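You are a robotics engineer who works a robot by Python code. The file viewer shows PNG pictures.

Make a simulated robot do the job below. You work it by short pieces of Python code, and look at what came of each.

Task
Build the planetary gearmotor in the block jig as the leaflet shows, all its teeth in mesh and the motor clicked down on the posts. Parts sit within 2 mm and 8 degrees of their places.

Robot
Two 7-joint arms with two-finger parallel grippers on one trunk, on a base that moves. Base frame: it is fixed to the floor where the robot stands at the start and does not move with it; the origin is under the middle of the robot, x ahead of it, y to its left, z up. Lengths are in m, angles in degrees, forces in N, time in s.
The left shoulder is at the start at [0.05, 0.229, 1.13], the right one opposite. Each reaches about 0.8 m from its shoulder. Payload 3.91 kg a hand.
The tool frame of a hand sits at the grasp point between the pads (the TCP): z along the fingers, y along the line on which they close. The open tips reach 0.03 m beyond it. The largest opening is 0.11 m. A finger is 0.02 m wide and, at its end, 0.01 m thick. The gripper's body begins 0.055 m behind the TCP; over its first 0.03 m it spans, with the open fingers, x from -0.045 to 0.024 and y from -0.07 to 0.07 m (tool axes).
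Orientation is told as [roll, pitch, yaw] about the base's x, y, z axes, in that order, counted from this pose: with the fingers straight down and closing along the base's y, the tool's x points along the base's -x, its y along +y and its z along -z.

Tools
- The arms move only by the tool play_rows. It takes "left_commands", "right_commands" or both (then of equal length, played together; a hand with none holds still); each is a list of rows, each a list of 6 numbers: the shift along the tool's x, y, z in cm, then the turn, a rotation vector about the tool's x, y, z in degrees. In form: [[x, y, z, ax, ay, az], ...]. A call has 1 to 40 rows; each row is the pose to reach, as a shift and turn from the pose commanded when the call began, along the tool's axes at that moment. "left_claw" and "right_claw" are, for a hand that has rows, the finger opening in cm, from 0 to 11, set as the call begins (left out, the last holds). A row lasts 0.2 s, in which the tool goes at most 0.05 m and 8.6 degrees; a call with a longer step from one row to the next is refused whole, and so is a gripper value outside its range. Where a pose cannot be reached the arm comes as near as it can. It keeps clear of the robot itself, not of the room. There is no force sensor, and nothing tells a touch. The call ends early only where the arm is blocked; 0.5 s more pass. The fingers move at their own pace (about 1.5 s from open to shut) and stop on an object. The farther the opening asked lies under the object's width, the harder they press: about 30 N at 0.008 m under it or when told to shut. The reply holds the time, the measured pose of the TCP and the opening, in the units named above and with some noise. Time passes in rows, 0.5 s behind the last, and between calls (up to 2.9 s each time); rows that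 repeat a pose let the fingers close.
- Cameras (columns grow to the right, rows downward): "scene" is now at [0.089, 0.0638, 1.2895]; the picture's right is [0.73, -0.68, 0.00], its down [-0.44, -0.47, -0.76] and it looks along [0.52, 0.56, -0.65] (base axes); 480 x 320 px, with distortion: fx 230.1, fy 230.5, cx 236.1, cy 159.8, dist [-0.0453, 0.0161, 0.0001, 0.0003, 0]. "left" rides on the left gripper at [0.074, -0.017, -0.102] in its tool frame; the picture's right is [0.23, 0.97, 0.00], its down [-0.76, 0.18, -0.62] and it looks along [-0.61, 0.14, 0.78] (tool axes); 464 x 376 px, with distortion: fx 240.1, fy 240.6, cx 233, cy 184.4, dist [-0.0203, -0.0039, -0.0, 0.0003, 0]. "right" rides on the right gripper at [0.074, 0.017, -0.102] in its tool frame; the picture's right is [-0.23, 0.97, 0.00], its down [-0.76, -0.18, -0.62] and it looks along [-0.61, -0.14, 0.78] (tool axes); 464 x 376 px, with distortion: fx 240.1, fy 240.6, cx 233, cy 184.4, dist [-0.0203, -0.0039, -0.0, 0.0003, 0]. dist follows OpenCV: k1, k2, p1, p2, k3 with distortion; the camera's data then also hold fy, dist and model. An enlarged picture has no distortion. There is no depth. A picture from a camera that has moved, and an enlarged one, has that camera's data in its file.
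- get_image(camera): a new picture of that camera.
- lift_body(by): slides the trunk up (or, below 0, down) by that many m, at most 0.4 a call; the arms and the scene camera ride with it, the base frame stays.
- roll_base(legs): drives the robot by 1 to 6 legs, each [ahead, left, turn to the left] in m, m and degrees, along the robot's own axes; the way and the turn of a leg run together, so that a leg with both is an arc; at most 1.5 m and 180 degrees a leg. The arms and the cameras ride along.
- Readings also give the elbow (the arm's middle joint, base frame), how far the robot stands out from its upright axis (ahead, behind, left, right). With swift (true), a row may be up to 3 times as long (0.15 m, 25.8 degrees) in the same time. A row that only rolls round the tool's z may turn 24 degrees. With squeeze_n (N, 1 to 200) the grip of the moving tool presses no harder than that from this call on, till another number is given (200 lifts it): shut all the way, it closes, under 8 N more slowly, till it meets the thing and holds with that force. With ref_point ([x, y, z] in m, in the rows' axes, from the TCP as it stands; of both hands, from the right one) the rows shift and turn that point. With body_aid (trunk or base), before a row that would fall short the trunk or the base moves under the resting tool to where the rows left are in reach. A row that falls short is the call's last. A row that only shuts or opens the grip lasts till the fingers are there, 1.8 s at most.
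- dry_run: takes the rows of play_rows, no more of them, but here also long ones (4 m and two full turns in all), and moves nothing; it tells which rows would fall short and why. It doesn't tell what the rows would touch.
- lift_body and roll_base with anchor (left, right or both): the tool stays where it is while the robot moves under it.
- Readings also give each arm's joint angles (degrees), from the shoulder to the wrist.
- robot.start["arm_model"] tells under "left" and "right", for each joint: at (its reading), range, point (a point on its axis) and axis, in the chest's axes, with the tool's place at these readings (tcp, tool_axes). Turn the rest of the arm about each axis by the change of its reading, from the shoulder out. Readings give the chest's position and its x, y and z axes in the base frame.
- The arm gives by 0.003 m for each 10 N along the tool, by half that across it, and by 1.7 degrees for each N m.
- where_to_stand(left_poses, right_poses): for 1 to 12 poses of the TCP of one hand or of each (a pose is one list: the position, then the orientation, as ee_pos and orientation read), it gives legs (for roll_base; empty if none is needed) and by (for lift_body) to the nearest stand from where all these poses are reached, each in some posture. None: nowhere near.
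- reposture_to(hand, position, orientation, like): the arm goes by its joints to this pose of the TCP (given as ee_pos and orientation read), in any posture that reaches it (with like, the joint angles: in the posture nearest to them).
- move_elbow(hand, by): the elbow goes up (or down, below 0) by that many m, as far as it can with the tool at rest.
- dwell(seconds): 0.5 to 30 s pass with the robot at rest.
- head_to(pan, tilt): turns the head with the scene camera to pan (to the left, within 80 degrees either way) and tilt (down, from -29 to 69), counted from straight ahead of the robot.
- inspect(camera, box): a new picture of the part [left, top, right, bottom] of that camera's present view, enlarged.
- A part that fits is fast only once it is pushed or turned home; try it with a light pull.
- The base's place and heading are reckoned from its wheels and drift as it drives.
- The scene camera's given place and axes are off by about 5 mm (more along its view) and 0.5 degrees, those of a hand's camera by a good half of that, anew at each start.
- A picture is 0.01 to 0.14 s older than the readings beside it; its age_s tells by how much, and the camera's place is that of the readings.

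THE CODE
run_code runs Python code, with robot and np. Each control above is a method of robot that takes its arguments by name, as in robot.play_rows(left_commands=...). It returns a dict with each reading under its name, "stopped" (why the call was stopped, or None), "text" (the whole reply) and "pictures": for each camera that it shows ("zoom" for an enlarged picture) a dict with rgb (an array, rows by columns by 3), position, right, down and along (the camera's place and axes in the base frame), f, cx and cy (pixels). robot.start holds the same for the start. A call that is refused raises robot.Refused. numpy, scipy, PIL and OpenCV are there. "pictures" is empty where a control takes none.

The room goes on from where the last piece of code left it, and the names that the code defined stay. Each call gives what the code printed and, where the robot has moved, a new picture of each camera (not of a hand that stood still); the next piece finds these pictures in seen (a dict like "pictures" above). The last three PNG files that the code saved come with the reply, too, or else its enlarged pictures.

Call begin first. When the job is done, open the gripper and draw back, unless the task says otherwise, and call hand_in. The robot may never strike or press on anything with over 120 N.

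Request:
begin()

```text
The code runs in /workdir/runs/start0.
time: 0.0
left_ee_pos: [0.3125, 0.3441, 1.066]
left_orientation: [-0.1, 0.0, 0.1]
left_gripper_width: 0.1101
left_joint angles: [1.6, 111.4, 14.4, 125.8, 116.6, -89.8, 38.2]
left_elbow: [0.0651, 0.5148, 1.2445]
right_ee_pos: [0.3495, 0.0453, 1.078]
right_orientation: [0.0, 0.0, 0.1]
right_gripper_width: 0.11
right_joint angles: [95.8, 5.3, -70.4, 98.6, -80.9, 108.9, -84.2]
right_elbow: [0.3577, -0.2387, 1.1672]
trunk travel left (down, up): [-0.35, 0.153]
robot x, y, heading: [-0.0011, -0.0009, -0.1]
stands out: [0.414, 0.295, 0.589, 0.296]
chest position: [-0.0009, 0.0011, 1.1297]
chest axes: [[1.0, 0.0, 0.0], [0.0, 1.0, 0.0], [0.0, 0.0, 1.0]]
head pan, tilt: [46.9, 40.5]
at 0 s; pictures: scene, right, left
```

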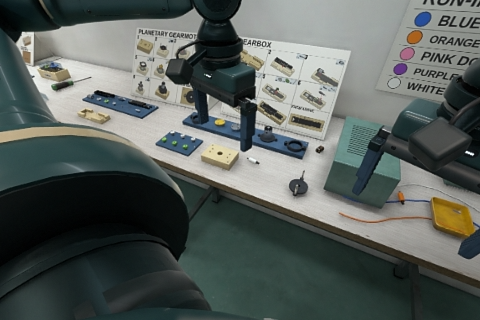

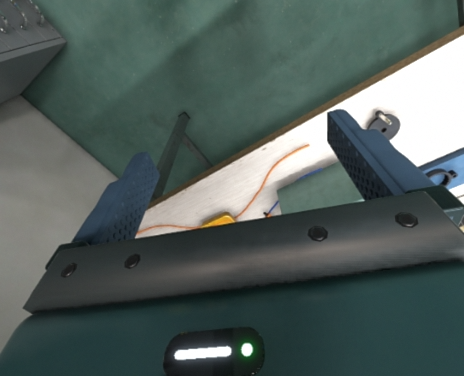

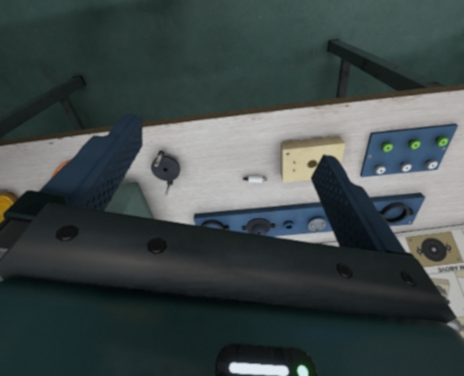

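```python
print(robot.start.keys())
print(robot.start["arm_model"])
for k,v in robot.start["pictures"].items():
    print(k,{a:b for a,b in v.items() if a!='rgb'})
r=robot.inspect(camera="scene",box=[125,20,245,115])
print(r.keys()); print(r['text'])
r=robot.inspect(camera="scene",box=[235,35,360,145])
r=robot.inspect(camera="scene",box=[145,105,325,205])
```

```text
dict_keys(['stopped', 'text', 'time', 'left_ee_pos', 'left_orientation', 'left_gripper_width', 'left_joint angles', 'left_elbow', 'right_ee_pos', 'right_orientation', 'right_gripper_width', 'right_joint angles', 'right_elbow', 'trunk travel left (down, up)', 'robot x, y, heading', 'stands out', 'chest position', 'chest axes', 'head pan, tilt', 'pictures', 'arm_model'])
{'left': {'at': [1.58, 111.44, 14.39, 125.78, 116.57, -89.75, 38.18], 'range': [[-66.0, 170.0], [-23.0, 147.0], [-147.0, 147.0], [2.0, 144.0], [-164.0, 164.0], [-115.0, 115.0], [-172.0, 172.0]], 'point': [[0.05, 0.1646, 0.0], [0.05, 0.229, 0.0], [0.0491, 0.3156, 0.034], [0.0661, 0.5157, 0.1184], [0.1527, 0.4705, 0.127], [0.3131, 0.3444, 0.1261], [0.3131, 0.3444, 0.0711]], 'axis': [[0.0, -1.0, 0.0], [0.9996, 0.0, 0.0276], [0.0101, -0.9308, -0.3654], [0.2733, 0.3541, -0.8944], [-0.7863, 0.6179, 0.0043], [-0.6179, -0.7863, -0.0001], [-0.0001, 0.0, 1.0]], 'slides': [False, False, False, False, False, False, False], 'tcp': [0.3131, 0.3444, -0.0639], 'tool_axes': [[-1.0, -0.0003, -0.0001], [-0.0003, 1.0, 0.0], [0.0001, 0.0, -1.0]]}, 'right': {'at': [95.79, 5.29, -70.39, 98.55, -80.87, 108.9, -84.22], 'range': [[-66.0, 170.0], [-23.0, 147.0], [-147.0, 147.0], [2.0, 144.0], [-164.0, 164.0], [-115.0, 115.0], [-172.0, 172.0]], 'point': [[0.05, -0.1646, 0.0], [0.05, -0.229, 0.0], [0.1421, -0.2376, 0.0093], [0.3582, -0.2388, 0.038], [0.3688, -0.1475, 0.0721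], [0.3493, 0.0445, 0.1381], [0.3493, 0.0445, 0.0831]], 'axis': [[0.0, -1.0, 0.0], [0.1008, 0.0, -0.9949], [0.9907, -0.0922, 0.1004], [-0.1258, -0.3341, 0.9341], [-0.0954, 0.9413, 0.3239], [-0.9949, -0.1008, -0.0002], [0.0002, 0.0, -1.0]], 'slides': [False, False, False, False, False, False, False], 'tcp': [0.3493, 0.0445, -0.0519], 'tool_axes': [[-1.0, -0.0001, -0.0002], [-0.0001, 1.0, 0.0], [0.0002, 0.0, -1.0]]}}
scene {'position': array([0.089 , 0.0638, 1.2895]), 'right': array([ 0.7304, -0.6831,  0.    ]), 'down': array([-0.4438, -0.4745, -0.7602]), 'along': array([ 0.5192,  0.5552, -0.6497]), 'f': 230.1, 'cx': 236.1, 'cy': 159.8, 'fy': 230.5, 'dist': array([-0.0453,  0.0161,  0.0001,  0.0003,  0.    ]), 'model': 'radial', 'age_s': 0.042}
right {'position': array([0.2763, 0.0603, 1.1803]), 'right': array([2.278e-01, 9.737e-01, 1.000e-04]), 'down': array([ 0.7627, -0.1785,  0.6216]), 'along': array([ 0.6053, -0.1415, -0.7833]), 'f': 240.1, 'cx': 233.0, 'cy': 184.4, 'fy': 240.6, 'dist': array([-0.0203, -0.0039, -0.    ,  0.0003,  0.    ]), 'model': 'radial', 'age_s': 0.047}
left {'position': array([0.2384, 0.3275, 1.1678]), 'right': array([-0.228 ,  0.9737, -0.0025]), 'down': array([0.7621, 0.18  , 0.622 ]), 'along': array([ 0.606 ,  0.1399, -0.783 ]), 'f': 240.1, 'cx': 233.0, 'cy': 184.4, 'fy': 240.6, 'dist': array([-0.0203, -0.0039, -0.    ,  0.0003,  0.    ]), 'model': 'radial', 'age_s': 0.05}
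dict_keys(['stopped', 'text', '3.27 times; it has an f, cx and cy of its own', 'pictures'])
3.27 times; it has an f, cx and cy of its own
at 0 s; pictures: 002_zoom.png, 003_zoom.png, 004_zoom.png
```

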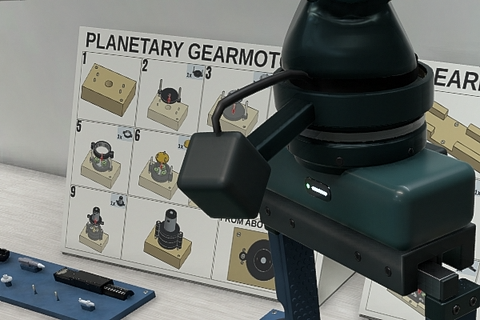

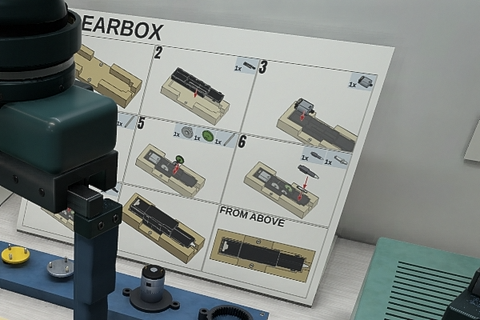

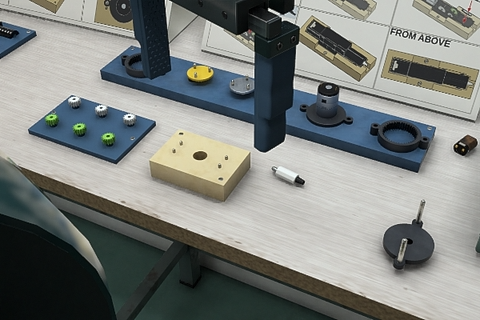

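```python
import cv2, time
from scipy.spatial.transform import Rotation as Rot
from PIL import Image
R0=np.diag([-1.,1,-1])
def ori2R(o): return Rot.from_euler('xyz',o,degrees=True).as_matrix()@R0
def R2ori(R): return Rot.from_matrix(R@R0.T).as_euler('xyz',degrees=True)
def ray(p,u,v):
    fx=p['f']; fy=p.get('fy',fx)
    if 'dist' in p and p['dist'] is not None:
        K=np.array([[fx,0,p['cx']],[0,fy,p['cy']],[0,0,1.]])
        x,y=cv2.undistortPoints(np.array([[[u,v]]],float),K,np.array(p['dist'],float))[0,0]
    else: x,y=(u-p['cx'])/fx,(v-p['cy'])/fy
    d=np.array(p['along'])+x*np.array(p['right'])+y*np.array(p['down'])
    return np.array(p['position']),d/np.linalg.norm(d)
def onz(p,u,v,z):
    o,d=ray(p,u,v); return o+d*(z-o[2])/d[2]
def proj(p,X):
    X=np.atleast_2d(X)-np.array(p['position'])
    x=X@p['right']/(X@p['along']); y=X@p['down']/(X@p['along'])
    if 'dist' in p and p['dist'] is not None:
        k1,k2,p1,p2,k3=p['dist']; r2=x*x+y*y; s=1+k1*r2+k2*r2**2+k3*r2**3
        x,y=x*s+2*p1*x*y+p2*(r2+2*x*x), y*s+p1*(r2+2*y*y)+2*p2*x*y
    return np.stack([p['cx']+p['f']*x,p['cy']+p.get('fy',p['f'])*y],1)
def tri(obs):
    A=np.zeros((3,3));b=np.zeros(3);rs=[]
    for p,u,v in obs:
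        o,d=ray(p,u,v);M=np.eye(3)-np.outer(d,d);A+=M;b+=M@o;rs.append((o,M))
    X=np.linalg.solve(A,b)
    return X,[np.linalg.norm(M@(X-o)) for o,M in rs]
np.set_printoptions(precision=4,suppress=True,linewidth=150)
P=robot.start['pictures']
print(tri([(P['scene'],220,155),(P['left'],312,164)]))
print(tri([(P['scene'],298,186),(P['left'],166,168),(P['right'],385,125)]))
print(tri([(P['scene'],253,160),(P['left'],255,179)]))
print({a:b for a,b in r['pictures']['zoom'].items() if a!='rgb'}, r['pictures']['zoom']['rgb'].shape)
r=robot.inspect(camera="left",box=[270,110,464,240])
r=robot.inspect(camera="left",box=[130,130,300,245])
```

```text
(array([0.4277, 0.5041, 0.8346]), [np.float64(0.0035684800907046323), np.float64(0.0035684800907045074)])
(array([0.4983, 0.2638, 0.8234]), [np.float64(0.00921524961345853), np.float64(0.0034843574162678366), np.float64(0.0075524005830625894)])
(array([0.4899, 0.4234, 0.8251]), [np.float64(0.0062364960732759645), np.float64(0.006236496073275968)])
{'position': array([0.089 , 0.0638, 1.2895]), 'right': array([ 0.7304, -0.6831,  0.    ]), 'down': array([-0.4438, -0.4745, -0.7602]), 'along': array([ 0.5192,  0.5552, -0.6497]), 'f': 608.2, 'cx': 243.0, 'cy': 172.8, 'age_s': 0.042} (320, 480, 3)
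at 0 s; pictures: 005_zoom.png, 006_zoom.png
```

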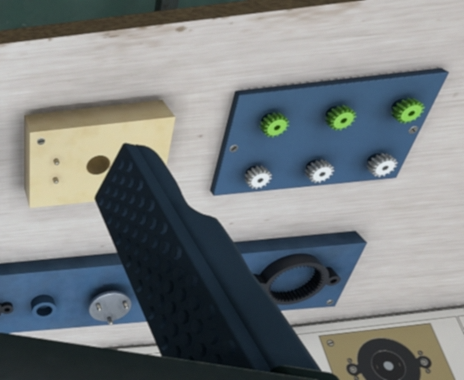

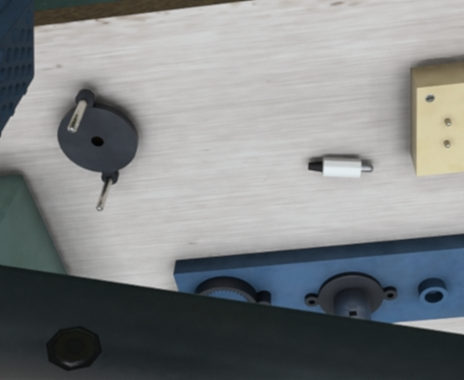

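```python
for uv in [(60,118),(185,180),(300,222),(460,282)]:
    print(onz(P['scene'],*uv,0.81))
for uv in [(0,143),(230,118),(460,88)]:
    print(onz(P['left'],*uv,0.81))
last=dict(robot.start)
CMD={h:(np.array(last[h+'_ee_pos']),ori2R([0,0,0])) for h in ('left','right')}
def upd(r):
    global last
    last={**last,**{k:v for k,v in r.items() if k!='pictures'}}
    if r.get('stopped'): print('STOPPED',r['stopped'])
    return r
def meas(h): return np.array(last[h+'_ee_pos']),ori2R(last[h+'_orientation'])
def mkrows(h,way,step=0.04,astep=7,hold=0):
    p0,Rc=CMD[h]; rows=[]; pp,RR=p0,Rc
    for p,R in way:
        p=np.array(p,float)
        rv=Rot.from_matrix(RR.T@R).as_rotvec()
        n=max(1,int(np.ceil(max(np.linalg.norm(p-pp)/step,np.degrees(np.linalg.norm(rv))/astep)-1e-9)))
        for i in range(1,n+1):
            q=pp+(p-pp)*i/n; Q=RR@Rot.from_rotvec(rv*i/n).as_matrix()
            rows.append([float(x) for x in np.r_[Rc.T@(q-p0)*100,Rot.from_matrix(Rc.T@Q).as_rotvec(degrees=True)]])
        pp,RR=p,R
    rows+= [rows[-1]]*hold
    return rows,(pp,RR)
def go(h,p=None,R=None,claw=None,step=0.04,astep=7,hold=0,way=None,verbose=True,**kw):
    if way is None:
        way=[(CMD[h][0] if p is None else p, CMD[h][1] if R is None else R)]
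    rows,end=mkrows(h,way,step,astep,hold)
    a={h+'_commands':rows}
    if claw is not None: a[h+'_claw']=claw
    r=upd(robot.play_rows(**a,**kw))
    CMD[h]=end
    mp,mR=meas(h)
    e=mp-end[0]; er=Rot.from_matrix(mR@end[1].T).as_rotvec(degrees=True)
    if verbose: print(h,'t',last['time'],'pos',mp,'err mm',np.round(e*1000,1),'rot',np.round(er,2),'w',last[h+'_gripper_width'])
    if r.get('stopped') or np.linalg.norm(e)>0.01: print(r['text'])
    return r
r=go('left',[0.22,0.34,1.0])
print(r['text'])
```

```text
[0.1166 1.1751 0.81  ]
[0.3015 0.5093 0.81  ]
[0.4266 0.1957 0.81  ]
[ 0.5433 -0.1117  0.81  ]
[ 0.5191 -0.0188  0.81  ]
[0.3876 0.3567 0.81  ]
[0.2627 0.675  0.81  ]
left t 1.2 pos [0.2361 0.3388 1.0113] err mm [16.1 -1.2 11.3] rot [-0.1 -0.1  0.1] w 0.1101
time: 1.2
left_ee_pos: [0.2361, 0.3388, 1.0113]
left_orientation: [-0.1, -0.1, 0.1]
left_gripper_width: 0.1101
left_joint angles: [38.4, 112.4, -27.2, 144.0, 110.8, -83.5, 40.5]
left_elbow: [-0.0056, 0.5184, 1.227]
left hand out of reach, approached as far as the arm can: row 3 (row 3: joint 4 at its end (1 is at the shoulder); short by 0.018 m and 0.0 degrees)
right_ee_pos: [0.3498, 0.0453, 1.078]
right_orientation: [0.0, 0.0, 0.1]
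right_gripper_width: 0.11
right_joint angles: [95.8, 5.3, -70.4, 98.5, -80.8, 108.9, -84.2]
right_elbow: [0.3577, -0.2387, 1.1672]
left joints allow a turn about the tool's z of: [210.0, -150.0]
trunk travel left (down, up): [-0.35, 0.153]
robot x, y, heading: [-0.0011, -0.0009, -0.1]
stands out: [0.414, 0.295, 0.592, 0.296]
chest position: [-0.0007, 0.0011, 1.1294]
chest axes: [[1.0, 0.0, -0.0002], [0.0, 1.0, 0.0], [0.0002, 0.0, 1.0]]
head pan, tilt: [46.9, 40.5]
time: 1.2
left_ee_pos: [0.2361, 0.3388, 1.0113]
left_orientation: [-0.1, -0.1, 0.1]
left_gripper_width: 0.1101
left_joint angles: [38.4, 112.4, -27.2, 144.0, 110.8, -83.5, 40.5]
left_elbow: [-0.0056, 0.5184, 1.227]
left hand out of reach, approached as far as the arm can: row 3 (row 3: joint 4 at its end (1 is at the shoulder); short by 0.018 m and 0.0 degrees)
right_ee_pos: [0.3498, 0.0453, 1.078]
right_orientation: [0.0, 0.0, 0.1]
right_gripper_width: 0.11
right_joint angles: [95.8, 5.3, -70.4, 98.5, -80.8, 108.9, -84.2]
right_elbow: [0.3577, -0.2387, 1.1672]
left joints allow a turn about the tool's z of: [210.0, -150.0]
trunk travel left (down, up): [-0.35, 0.153]
robot x, y, heading: [-0.0011, -0.0009, -0.1]
stands out: [0.414, 0.295, 0.592, 0.296]
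chest position: [-0.0007, 0.0011, 1.1294]
chest axes: [[1.0, 0.0, -0.0002], [0.0, 1.0, 0.0], [0.0002, 0.0, 1.0]]
head pan, tilt: [46.9, 40.5]
at 1 s; pictures: scene, left
```

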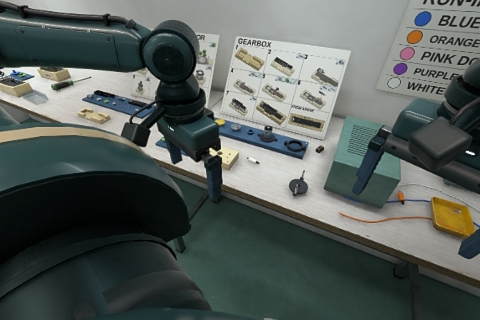

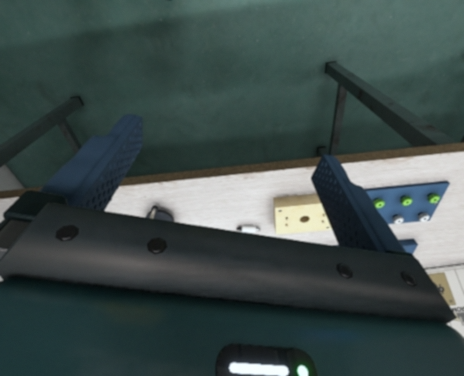

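```python
def sync(h):
    CMD[h]=meas(h)
CMD['left']=(meas('left')[0],ori2R([0,0,0]))
r=go('left',[0.30,0.36,1.066])
r=upd(robot.roll_base(legs=[[-0.01,0.25,0],[0,0,21]]))
print(r['text'])
r=upd(robot.head_to(pan=10,tilt=35))
sync('left');sync('right')
```

```text
left t 2.3 pos [0.2982 0.3626 1.066 ] err mm [-1.8  2.6  0. ] rot [-0.1  0.1  0.1] w 0.1101
time: 6.2
left_ee_pos: [0.1376, 0.6942, 1.0656]
left_orientation: [0.0, 0.0, 21.5]
left_gripper_width: 0.1101
left_joint angles: [13.2, 105.7, 5.4, 126.9, 113.7, -95.4, 37.0]
left_elbow: [-0.1536, 0.7575, 1.2179]
right_ee_pos: [0.2992, 0.4169, 1.0788]
right_orientation: [0.0, 0.0, 21.4]
right_gripper_width: 0.11
right_joint angles: [95.7, 5.3, -70.5, 98.6, -80.9, 108.9, -84.2]
right_elbow: [0.4119, 0.1574, 1.1659]
trunk travel left (down, up): [-0.351, 0.152]
robot x, y, heading: [-0.0067, 0.2448, 21.6]
stands out: [0.414, 0.295, 0.598, 0.297]
chest position: [-0.0096, 0.2473, 1.1317]
chest axes: [[0.9304, 0.3664, -0.0001], [-0.3664, 0.9304, 0.0002], [0.0002, -0.0002, 1.0]]
head pan, tilt: [46.9, 40.5]
at 8 s; pictures: scene, right, left
```

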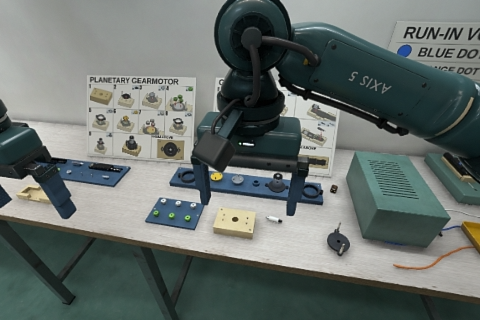

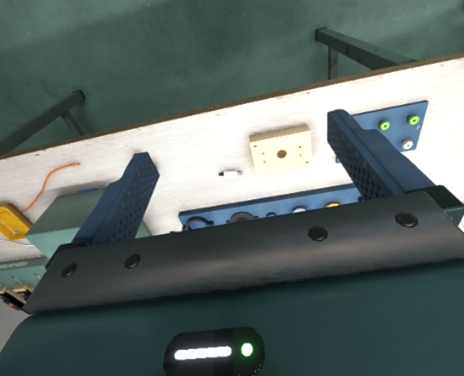

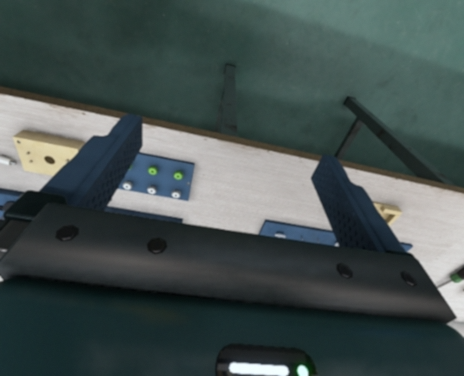

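```python
def zoom(cam,box):
    return robot.inspect(camera=cam,box=[int(round(b)) for b in box])['pictures']['zoom']
def save(img,name,s=1):
    im=Image.fromarray(np.asarray(img).astype(np.uint8))
    if s!=1: im=im.resize((int(im.width*s),int(im.height*s)),Image.LANCZOS)
    im.save(name)
z=zoom('scene',[80,70,200,170]); save(z['rgb'],'a.png',2)
z1=zoom('scene',[84,80,144,132]);z2=zoom('scene',[138,80,198,132]);z3=zoom('scene',[84,115,144,167]);z4=zoom('scene',[138,115,198,167])
save(np.vstack([np.hstack([z1['rgb'],z2['rgb']]),np.hstack([z3['rgb'],z4['rgb']])]),'b.png',1.5)
```

```text
at 8 s; pictures: a.png, b.png
```

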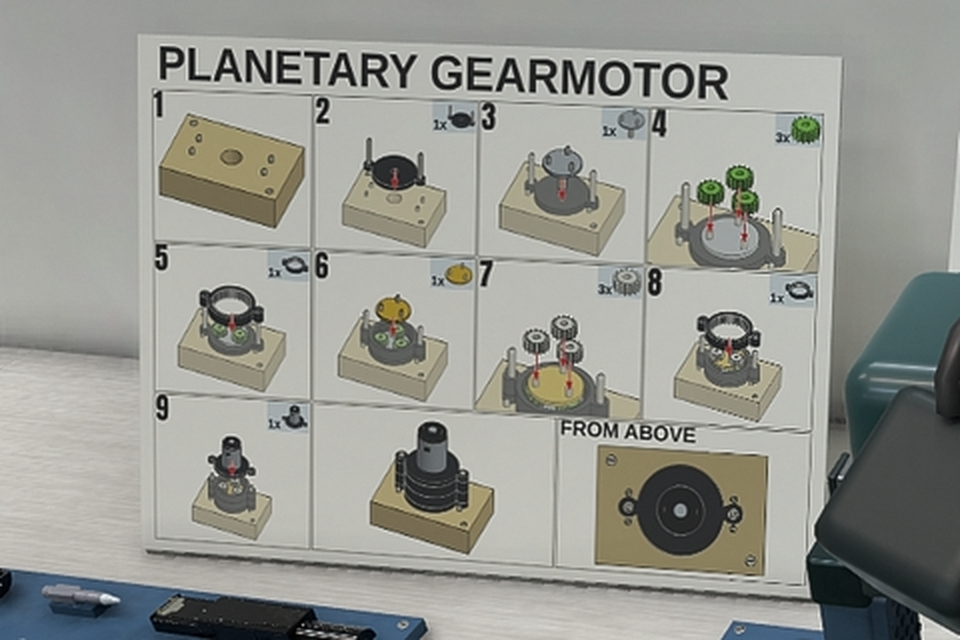

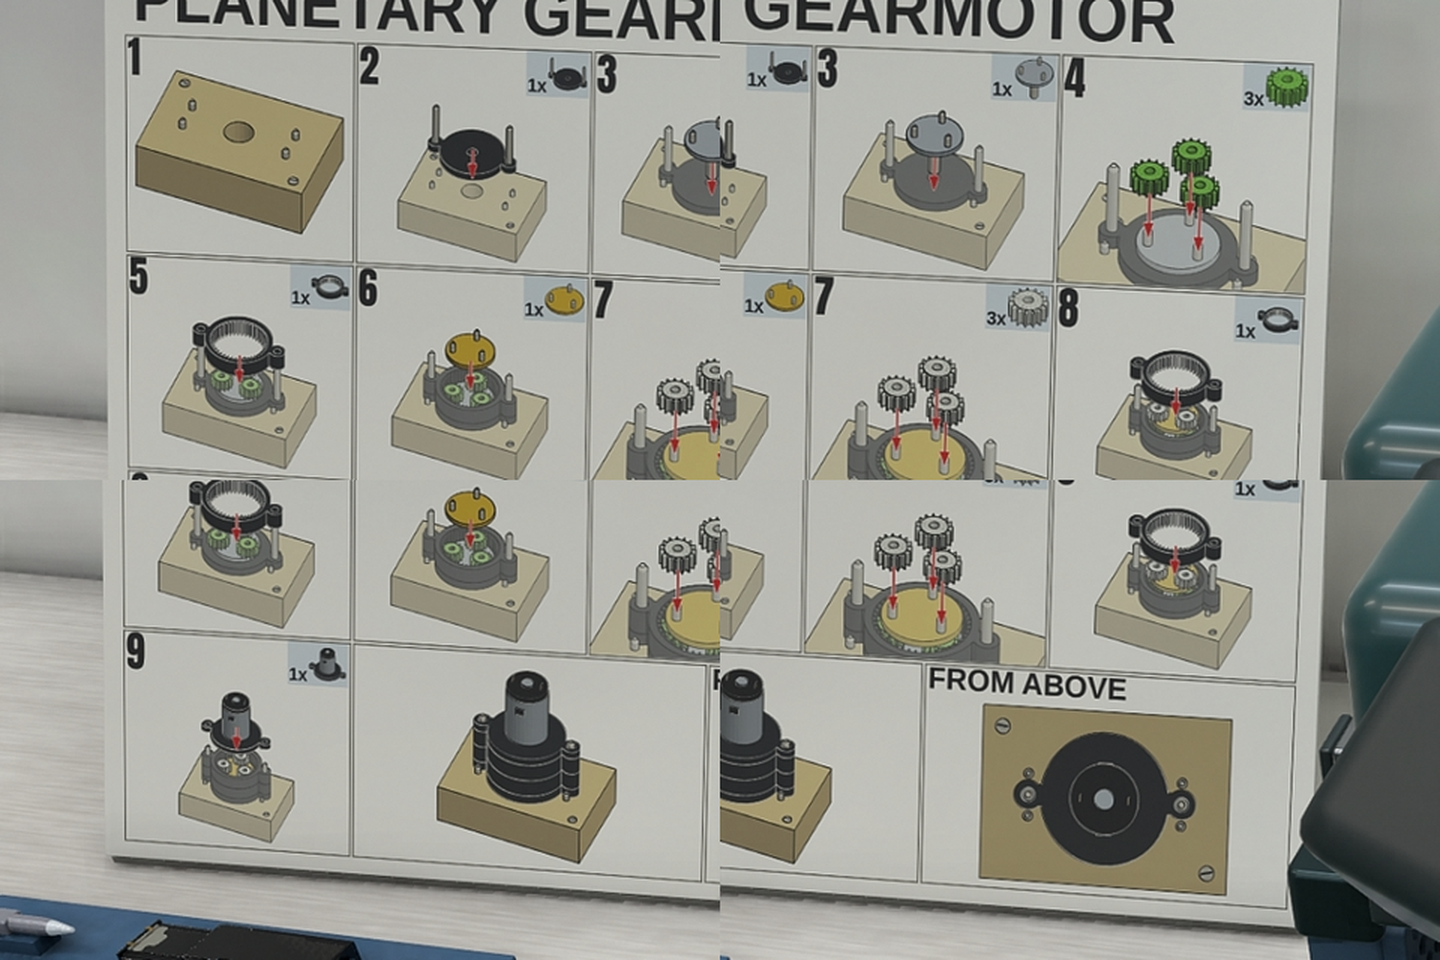

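```python
YAW=21.5
RW=Rot.from_euler('z',YAW,degrees=True).as_matrix(); OW=np.array([-0.0067,0.2448,0])
def toW(p): return RW.T@(np.array(p)-OW)
def toB(p): return RW@np.array(p)+OW
def picW(p):
    q=dict(p); q['position']=toW(p['position'])
    for k in ('right','down','along'): q[k]=RW.T@np.array(p[k])
    return q
def meas(h): return toW(last[h+'_ee_pos']),RW.T@ori2R(last[h+'_orientation'])
def zoom(cam,box):
    return picW(robot.inspect(camera=cam,box=[int(round(b)) for b in box])['pictures']['zoom'])
def pic(cam):
    r=robot.get_image(camera=cam); return picW(r['pictures'][cam])
sync('left');sync('right')
print(CMD)
r=go('right',[0.33,-0.22,1.08],ori2R([0,0,0]))
r=upd(robot.head_to(pan=8,tilt=42))
S=pic('scene')
z1=zoom('scene',[140,135,260,215]);z2=zoom('scene',[240,135,360,235])
save(z1['rgb'],'a.png',2);save(z2['rgb'],'b.png',2)
print(S['position'])
```

```text
{'left': (array([0.2987, 0.3657, 1.0656]), array([[-1.,  0.,  0.],
       [-0.,  1.,  0.],
       [ 0.,  0., -1.]])), 'right': (array([0.3475, 0.0483, 1.0787]), array([[-1.    ,  0.0017,  0.    ],
       [ 0.0017,  1.    ,  0.    ],
       [ 0.    ,  0.    , -1.    ]]))}
right t 9.5 pos [ 0.3311 -0.2196  1.0791] err mm [ 1.1  0.4 -0.9] rot [0.2 0.1 0.1] w 0.11
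[0.1134 0.0162 1.2878]
at 11 s; pictures: scene, right, a.png, b.png
```

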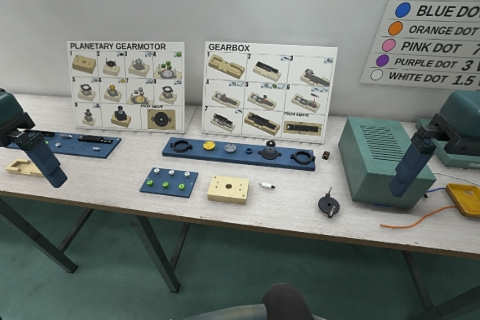

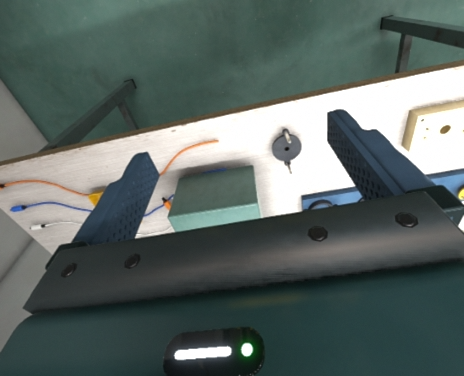

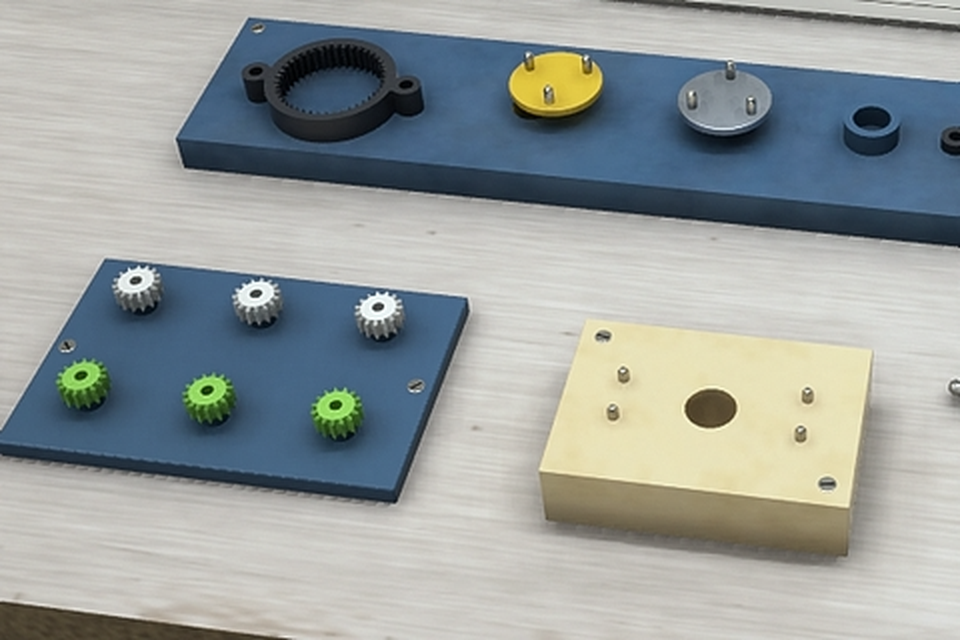

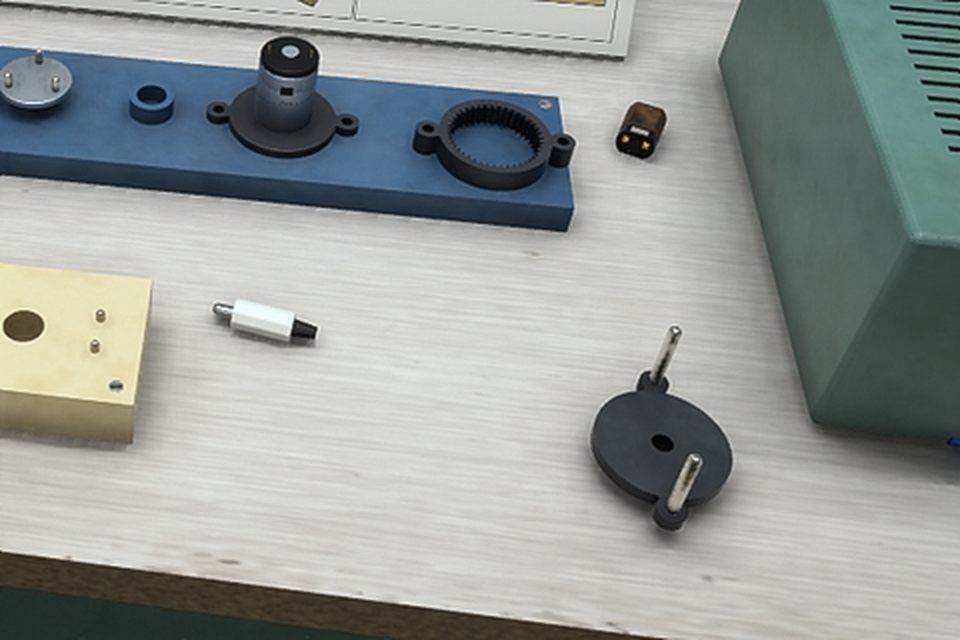

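```python
def zp(z,u,v,h): return onz(z,u/2-0.25,v/2-0.25,h)
print('jig hole',zp(z1,711,408,0.835))
for uv in [(587,320),(873,350),(850,507),(540,470)]: print('jig corner',zp(z1,*uv,0.835))
for uv in [(138,282),(258,295),(379,308),(84,377),(209,391),(336,407)]: print('planet',zp(z1,*uv,0.83))
for n,uv in [('ring',(331,78)),('yel',(556,80)),('grey',(725,98))]: print(n,zp(z1,*uv,0.84))
for n,uv,h in [('motor',(283,120),0.835),('ring',(494,135),0.84),('plate',(662,442),0.815)]: print(n,zp(z2,*uv,h))
def dry(h,way):
    rows,end=mkrows(h,way,step=1,astep=45)
    print(robot.dry_run(**{h+'_commands':rows})['text'])
Rm90=ori2R([0,0,-90])
dry('left',[([0.5,0.08,0.95],Rm90),([0.5,0.08,0.86],Rm90),([0.62,0.25,0.87],Rm90),([0.62,-0.1,0.87],Rm90),([0.48,-0.17,0.84],ori2R([0,0,0]))])
```

```text
jig hole [0.5082 0.0913 0.835 ]
jig corner [0.5421 0.1404 0.835 ]
jig corner [0.5417 0.041  0.835 ]
jig corner [0.4737 0.0416 0.835 ]
jig corner [0.4747 0.1411 0.835 ]
planet [0.5431 0.3049 0.83  ]
planet [0.5427 0.2601 0.83  ]
planet [0.5424 0.2156 0.83  ]
planet [0.4967 0.3049 0.83  ]
planet [0.4965 0.2606 0.83  ]
planet [0.4956 0.2161 0.83  ]
ring [0.6545 0.2683 0.84  ]
yel [0.6657 0.1795 0.84  ]
grey [0.6637 0.1114 0.84  ]
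motor [ 0.6553 -0.0108  0.835 ]
ring [ 0.6522 -0.1091  0.84  ]
plate [ 0.5003 -0.1685  0.815 ]
left hand would fall short: row 2, 3, 4, 5, 6, 7 (row 2: joint 1, 2 at its end (1 is at the shoulder); short by 0.078 m and 19.0 degrees; no clear posture reaches the last pose from here; it does with the base 0.1 m ahead and 0.0 to the left; it does with the tool turned by [-14.0, -5.0, 0.0] degrees about the base axes; with body_aid the robot looks for a place from which the rows are in reach)
at 11 s; pictures: scene
```

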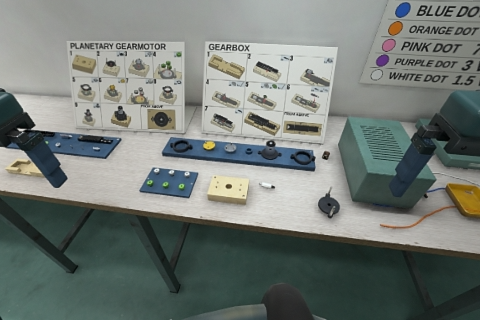

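```python
from scipy.optimize import least_squares
AM=robot.start['arm_model']
def fk(h,q,all=False):
    m=AM[h]; R=np.eye(3); t=np.zeros(3); pts=[]
    for i in range(7):
        a=np.array(m['axis'][i]); a=a/np.linalg.norm(a); p=np.array(m['point'][i])
        pts.append(R@p+t)
        Ri=Rot.from_rotvec(a*np.radians(q[i]-m['at'][i])).as_matrix()
        t=t+R@(p-Ri@p); R=R@Ri
    T=np.array(m['tool_axes']).T
    if all: return R@np.array(m['tcp'])+t,R@T,np.array(pts)
    return R@np.array(m['tcp'])+t,R@T
def ik(h,p,R,q0,w=0.0005,qc=None):
    rg=np.array(AM[h]['range']); mid=rg.mean(1); half=(rg[:,1]-rg[:,0])/2
    def f(q):
        a,B=fk(h,q)
        return np.r_[(a-p)*10,Rot.from_matrix(B@R.T).as_rotvec()*2,w*20*((q-mid)/half)**3, (0 if qc is None else 1e-4*(q-qc))]
    s=least_squares(f,np.clip(q0,rg[:,0]+.1,rg[:,1]-.1),bounds=(rg[:,0],rg[:,1]))
    a,B=fk(h,s.x)
    return s.x,np.linalg.norm(a-p),np.min(np.minimum(s.x-rg[:,0],rg[:,1]-s.x))
print(fk('left',last['left_joint angles']), meas('left'), toW(last['chest position']))
rng=np.random.default_rng(0)
def sols(h,p,R,n=14):
    rg=np.array(AM[h]['range']); out=[]
    for i in range(n):
        q,e,m=ik(h,p,R,rng.uniform(rg[:,0],rg[:,1]))
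        if e<1e-3 and not any(np.abs(q-o[0]).max()<8 for o in out): out.append((q,m,fk(h,q,True)[2][3]))
    return sorted(out,key=lambda o:-o[1])
for h,yaw in [('left',-90),('left',90),('right',90),('right',-90)]:
    print(h,yaw)
    for q,m,e in sols(h,np.array([0.508-0.09,0.09,0.87-1.13]),ori2R([0,0,yaw])): print('  ',np.round(q),round(m),e)
```

```text
(array([ 0.299 ,  0.3624, -0.0657]), array([[-1.    , -0.0005,  0.0001],
       [-0.0005,  1.    ,  0.0001],
       [-0.0001,  0.0001, -1.    ]])) (array([0.2987, 0.3657, 1.0656]), array([[-1.,  0.,  0.],
       [-0.,  1.,  0.],
       [ 0.,  0., -1.]])) [-0.0019  0.0036  1.1314]
left -90
   [ 87.  31. -99. 106.  84. -80. -14.] 35 [ 0.3254  0.3714 -0.0185]
   [ 87.  31. -99. 106. -96.  81. 166.] 6 [ 0.3252  0.3716 -0.0197]
left 90
   [  90.   30. -102.  106.  -94.   78.  -14.] 37 [ 0.3269  0.3695 -0.0066]
   [ 83.  31. -94. 106.  82. -84. 165.] 7 [ 0.3225  0.3733 -0.0372]
right 90
   [ 85.  -1. -97.  80.  86. -82.  -8.] 22 [ 0.3582 -0.2016 -0.0283]
   [  94.   -3. -107.   80.  -83.   74.  172.] 0 [ 0.3583 -0.1926  0.013 ]
right -90
   [  88.   -2. -101.   80.  -90.   79.   -8.] 21 [ 0.359  -0.1994 -0.0139]
   [ 82.  -1. -94.  80.  83. -85. 172.] 0 [ 0.3565 -0.2031 -0.0435]
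   [  94.   -3. -107.   80.   97.  -73.  172.] 0 [ 0.3582 -0.1925  0.0136]
at 11 s; pictures: none, as the robot has not moved
```

```python
r=upd(robot.roll_base(legs=[[0.09,-0.08,0]])); print(r['text'])
sync('left');sync('right')
def chestW():
    return toW(last['chest position']), RW.T@np.array(last['chest axes']).T
def ikW(h,p,R,q0=None,**k):
    c,Rc=chestW()
    return ik(h,Rc.T@(np.array(p)-c),Rc.T@R,np.array(last[h+'_joint angles']) if q0 is None else np.array(q0,float),**k)
def repost(h,p,R,like=None):
    a=dict(hand=h,position=[float(x) for x in toB(p)],orientation=[float(x) for x in R2ori(RW@R)])
    if like is not None: a['like']=[float(x) for x in like]
    r=upd(robot.reposture_to(**a)); CMD[h]=(np.array(p,float),R)
    print(meas(h)[0],R2ori(meas(h)[1]),last[h+'_joint angles'])
    return r
q0=[87,31,-99,106,84,-80,-14]
for p in [[0.508,0.09,0.87],[0.508,0.09,1.0],[0.655,0.27,0.87],[0.655,-0.11,0.87],[0.655,-0.11,0.95],[0.5,0.305,0.86]]:
    print(p,ikW('left',p,Rm90,q0))
print(ikW('left',[0.5,-0.168,0.84],ori2R([0,0,0]),q0))
print(ikW('left',[0.5,-0.168,0.84],ori2R([0,0,-180]),q0))
```

```text
time: 12.2
left_ee_pos: [0.2512, 0.6549, 1.0643]
left_orientation: [0.0, 0.1, 21.7]
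left_gripper_width: 0.1101
left_joint angles: [13.1, 105.7, 5.5, 126.9, 113.7, -95.4, 37.0]
left_elbow: [-0.0412, 0.7187, 1.2196]
right_ee_pos: [0.4977, 0.1228, 1.0808]
right_orientation: [0.0, -0.1, 21.6]
right_gripper_width: 0.11
right_joint angles: [103.7, 59.2, -75.6, 125.3, -68.3, 106.8, -109.7]
right_elbow: [0.4892, -0.161, 1.1797]
trunk travel left (down, up): [-0.35, 0.153]
robot x, y, heading: [0.1061, 0.2079, 21.4]
stands out: [0.378, 0.295, 0.598, 0.549]
chest position: [0.1065, 0.2069, 1.1304]
chest axes: [[0.9297, 0.3683, -0.0002], [-0.3683, 0.9297, 0.0001], [0.0003, 0.0, 1.0]]
head pan, tilt: [8.0, 41.9]
[0.508, 0.09, 0.87] (array([ 84.8631,  44.3817, -96.9548, 110.9302,  82.732 , -81.49  , -22.7995]), np.float64(6.527349853144822e-07), np.float64(33.06984271333481))
[0.508, 0.09, 1.0] (array([107.1652,  44.319 , -99.6294, 111.3702, 102.2716, -87.9031, -24.3191]), np.float64(8.653241222601601e-07), np.float64(27.096933453774213))
[0.655, 0.27, 0.87] (array([ 81.4775,  45.332 , -88.673 ,  66.5459,  86.3841, -83.2634, -68.7564]), np.float64(5.672485582693776e-07), np.float64(31.736553548648544))
[0.655, -0.11, 0.87] (array([ 82.1423,  -5.5511, -89.8463,  43.5237,  83.9369, -84.9567, -40.7823]), np.float64(3.6991405030200513e-06), np.float64(17.448945056883737))
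[0.655, -0.11, 0.95] (array([ 92.0738,  -4.5727, -92.2972,  45.9853,  93.1972, -89.657 , -39.6062]), np.float64(3.439228582239359e-06), np.float64(18.427321012501306))
[0.5, 0.305, 0.86] (array([ 69.5023,  74.1986, -80.728 , 106.2085,  81.7341, -81.4902, -57.9392]), np.float64(7.126956914796877e-07), np.float64(33.509780034854046))
(array([ 80.3635,  -1.6779, -97.1521,  80.4807,  81.5377, -81.7191,  83.2628]), np.float64(1.5846067648884279e-06), np.float64(21.32209246479147))
(array([ 80.6693,  -1.7163, -97.5179,  80.487 ,  81.8958, -81.4044, -96.6853]), np.float64(1.6642379782464176e-06), np.float64(21.283712053952204))
at 12 s; pictures: scene, right, left
```

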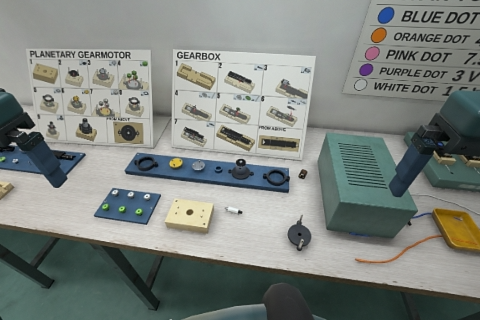

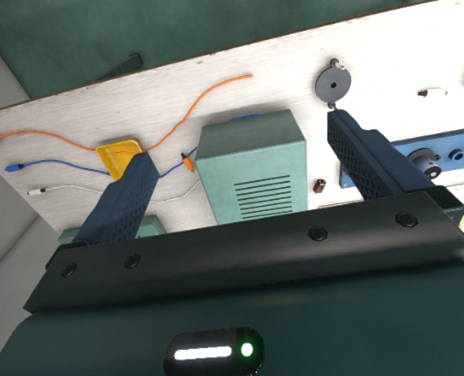

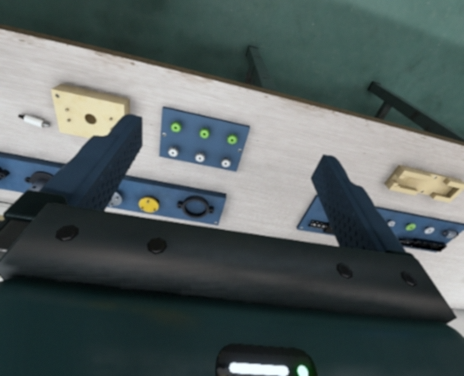

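```python
p=[0.48,0.15,1.04]
q,e,m=ikW('left',p,Rm90,q0)
r=repost('left',p,Rm90,q)
r=go('left',[0.508,0.09,0.95])
print(r['text'])
```

```text
[0.4796 0.1506 1.0399] [ -0.3   0.  -89.8] [109.8, 56.4, -94.4, 116.9, 105.5, -95.9, -29.0]
left t 17.0 pos [0.5097 0.0862 0.948 ] err mm [ 1.7 -3.8 -2. ] rot [ 0.   0.2 -0.1] w 0.1101
time: 17.0
left_ee_pos: [0.4359, 0.5118, 0.948]
left_orientation: [-0.2, 0.0, -68.6]
left_gripper_width: 0.1101
left_joint angles: [99.3, 43.8, -100.0, 111.7, 95.1, -84.3, -23.2]
left_elbow: [0.2139, 0.7103, 1.1684]
right_ee_pos: [0.4978, 0.1227, 1.081]
right_orientation: [0.0, -0.1, 21.6]
right_gripper_width: 0.11
right_joint angles: [103.6, 59.2, -75.7, 125.5, -68.5, 106.6, -109.7]
right_elbow: [0.4914, -0.162, 1.1765]
left joints allow a turn about the tool's z of: [150.0, -190.0]
trunk travel left (down, up): [-0.35, 0.153]
robot x, y, heading: [0.1066, 0.2078, 21.4]
stands out: [0.489, 0.295, 0.493, 0.549]
chest position: [0.1061, 0.2075, 1.1316]
chest axes: [[0.9297, 0.3684, 0.0002], [-0.3684, 0.9297, -0.0001], [-0.0002, 0.0, 1.0]]
head pan, tilt: [8.0, 41.9]
at 17 s; pictures: scene, left
```

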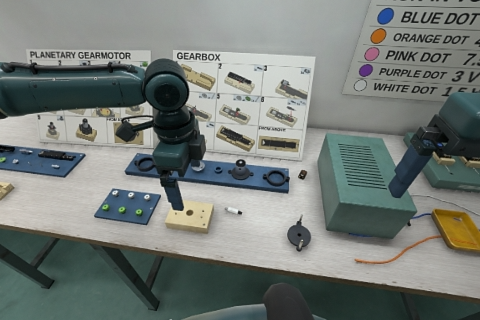

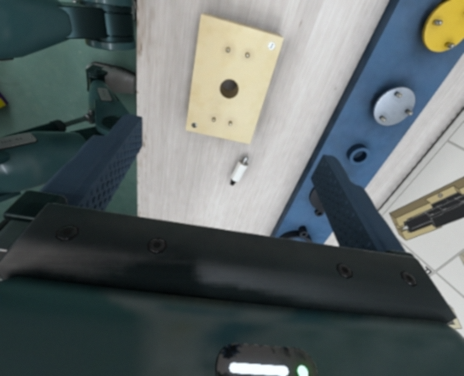

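```python
for i in range(8):
    upd(robot.dwell(seconds=0.5)); print(last['time'],meas('left')[0],R2ori(meas('left')[1]),last['chest position'])
for i in range(5):
    p=pic('left'); print(p['position'],p['along'],p['age_s'])
z=zoom('left',[175,5,295,150]); save(z['rgb'],'a.png',2); print(z['rgb'].shape,z['f'])
```

```text
17.5 [0.5098 0.0862 0.9479] [ -0.1  -0.1 -90.2] [0.1063, 0.2076, 1.1316]
18.0 [0.5098 0.0863 0.948 ] [ -0.1  -0.1 -90.2] [0.1063, 0.2076, 1.1316]
18.5 [0.5098 0.0863 0.9481] [ -0.1  -0.1 -90.2] [0.1063, 0.2076, 1.1316]
19.0 [0.5098 0.0863 0.948 ] [ -0.1  -0.1 -90.2] [0.1063, 0.2076, 1.1316]
19.5 [0.5098 0.0863 0.948 ] [ -0.1  -0.1 -90.2] [0.1063, 0.2076, 1.1316]
20.0 [0.5098 0.0863 0.948 ] [ -0.1  -0.1 -90.2] [0.1063, 0.2076, 1.1316]
20.5 [0.5098 0.0863 0.948 ] [ -0.1  -0.1 -90.2] [0.1063, 0.2076, 1.1316]
21.0 [0.5098 0.0863 0.9481] [ -0.1  -0.1 -90.2] [0.1063, 0.2076, 1.1316]
[0.4938 0.1627 1.0501] [ 0.139  -0.609  -0.7808] 0.052
[0.4938 0.1627 1.0501] [ 0.139  -0.609  -0.7808] 0.052
[0.4938 0.1627 1.0501] [ 0.139  -0.609  -0.7808] 0.052
[0.4938 0.1627 1.0501] [ 0.139  -0.609  -0.7808] 0.052
[0.4938 0.1627 1.0501] [ 0.139  -0.609  -0.7808] 0.052
(380, 464, 3) 619.5
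at 21 s; pictures: scene, a.png
```

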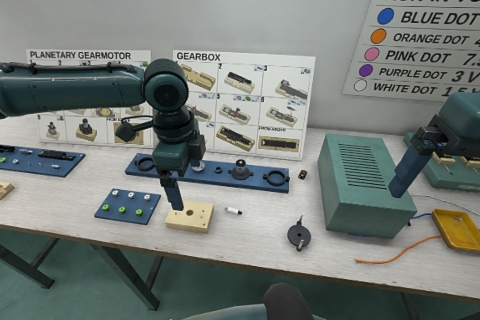

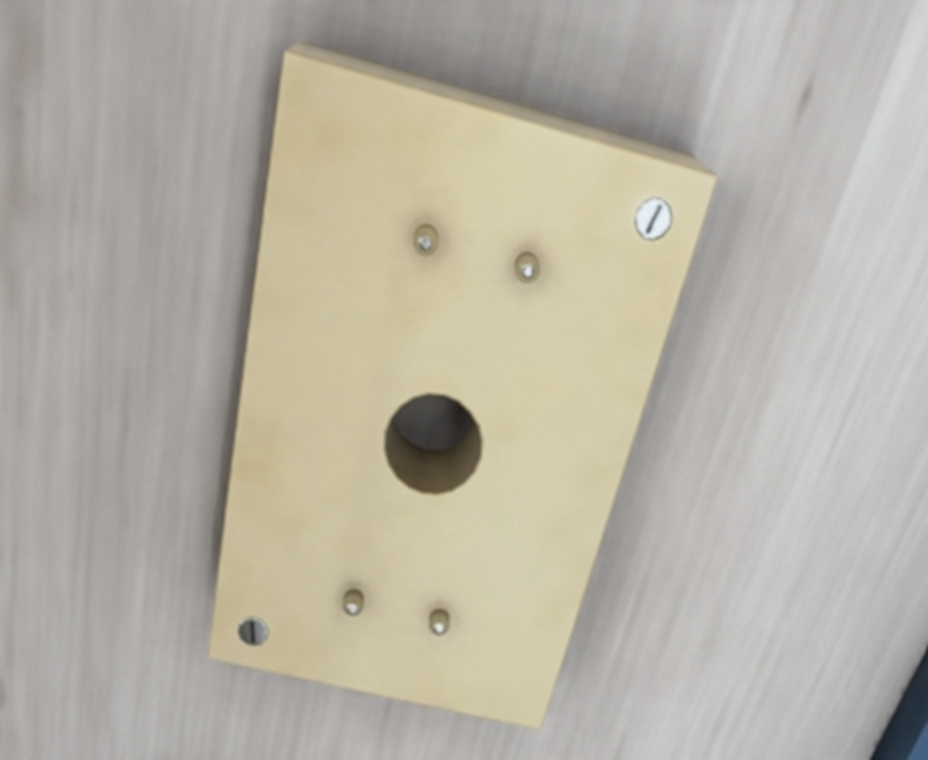

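```python
def fine(h,p=None,R=None,n=3,tol=0.00012,atol=0.12,verbose=True,**kw):
    p=np.array(CMD[h][0] if p is None else p,float); R=CMD[h][1] if R is None else R
    for i in range(n+1):
        mp,mR=meas(h)
        e=np.linalg.norm(mp-p); a=np.degrees(Rot.from_matrix(mR@R.T).magnitude())
        if i>0 and e<tol and a<atol: break
        if i==n: break
        if a<atol: CMD[h]=(mp,R)
        else: CMD[h]=(mp,mR)
        r=go(h,p,R,verbose=False,**kw); kw.pop('claw',None)
        if r.get('stopped') or 'out of reach' in r['text']: print(r['text']); break
    mp,mR=meas(h); CMD[h]=(p,R)
    if verbose: print(h,'t',last['time'],'n',i,'pos',mp,'err mm',np.round((mp-p)*1000,2),'rot',np.round(Rot.from_matrix(mR@R.T).as_rotvec(degrees=True),2),'w',last[h+'_gripper_width'])
def zoomat(cam,X,half,p=None):
    p=pic(cam) if p is None else p
    uv=proj(p,np.array(X)); H,W=p['rgb'].shape[:2]
    lo=uv.min(0)-half; hi=uv.max(0)+half
    b=[max(0,lo[0]),max(0,lo[1]),min(W,hi[0]),min(H,hi[1])]
    z=zoom(cam,b); z['hand']=meas(cam) if cam!='scene' else None; z['cam']=cam
    return z
J=np.array([0.508,0.0913,0.835])
JC=[J+[sx*0.035,sy*0.05,0] for sx in(-1,1) for sy in (-1,1)]
CAL=[]
poses=[([0.508,0.09,0.92],[0,0,-90]),([0.508,0.11,0.92],[0,0,-90]),([0.515,0.09,0.92],[0,0,-130]),([0.51,0.09,0.93],[0,0,-170]),([0.50,0.09,0.98],[0,0,-130]),
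       ([0.50,0.09,0.92],[0,0,-50]),([0.50,0.09,0.92],[0,0,-5]),([0.47,0.08,0.97],[0,0,-5]),([0.50,0.07,0.925],[0,15,-90]),([0.508,0.12,0.925],[0,-15,-90]),([0.50,0.10,0.935],[15,0,-90]),([0.51,0.10,0.935],[-15,0,-90]),([0.508,0.12,0.98],[0,0,-90])]
for p,o in poses:
    R=ori2R(o)
    print(np.round(ikW('left',p,R)[2]),end=' ')
    fine('left',p,R,n=1)
    CAL.append(zoomat('left',JC,8))
def sheet(ims,name,cols=4,w=360):
    ims=[np.array(Image.fromarray(i).resize((w,int(w*376/464)))) for i in ims]
    while len(ims)%cols: ims.append(ims[0]*0)
    save(np.vstack([np.hstack(ims[i:i+cols]) for i in range(0,len(ims),cols)]),name)
sheet([c['rgb'] for c in CAL],'a.png')
```

```text
31.0 left t 21.7 n 1 pos [0.5086 0.093  0.9212] err mm [0.56 2.98 1.2 ] rot [-0.1  0.1  0.4] w 0.1101
31.0 left t 22.4 n 1 pos [0.5069 0.1081 0.9197] err mm [-1.09 -1.86 -0.3 ] rot [-0.1 -0.4 -0.2] w 0.1101
31.0 left t 24.1 n 1 pos [0.5135 0.0914 0.9207] err mm [-1.45  1.45  0.7 ] rot [ 0.27  0.17 -0.2 ] w 0.1101
31.0 left t 25.8 n 1 pos [0.5103 0.0906 0.9311] err mm [0.3  0.58 1.1 ] rot [ 0.02 -0.1  -0.1 ] w 0.1101
28.0 left t 27.3 n 1 pos [0.5003 0.0905 0.9789] err mm [ 0.3   0.54 -1.1 ] rot [-0.2  -0.09  0.3 ] w 0.1101
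30.0 left t 30.0 n 1 pos [0.4989 0.0891 0.9203] err mm [-1.15 -0.93  0.3 ] rot [ 0.22  0.05 -0.  ] w 0.1101
30.0 left t 31.8 n 1 pos [0.5021 0.0908 0.9204] err mm [2.11 0.79 0.4 ] rot [0.03 0.3  0.1 ] w 0.1101
24.0 left t 32.6 n 1 pos [0.4692 0.0806 0.9702] err mm [-0.79  0.65  0.2 ] rot [ 0.09 -0.11  0.1 ] w 0.1101
26.0 left t 35.6 n 1 pos [0.5009 0.0707 0.9246] err mm [ 0.88  0.75 -0.4 ] rot [ 0.    0.1  -0.07] w 0.1101
30.0 left t 37.1 n 1 pos [0.5081 0.1192 0.9254] err mm [ 0.13 -0.84  0.4 ] rot [-0.   -0.39 -0.2 ] w 0.1101
18.0 left t 38.1 n 1 pos [0.4996 0.0999 0.9339] err mm [-0.44 -0.14 -1.1 ] rot [ 0.1 -0.  -0. ] w 0.1101
24.0 left t 39.4 n 1 pos [0.5097 0.0981 0.935 ] err mm [-0.27 -1.89 -0.  ] rot [-0.4  0.5 -0. ] w 0.1101
27.0 left t 40.4 n 1 pos [0.5072 0.121  0.9803] err mm [-0.75  1.01  0.3 ] rot [ 0.  -0.5 -0. ] w 0.1101
at 40 s; pictures: scene, left, a.png
```

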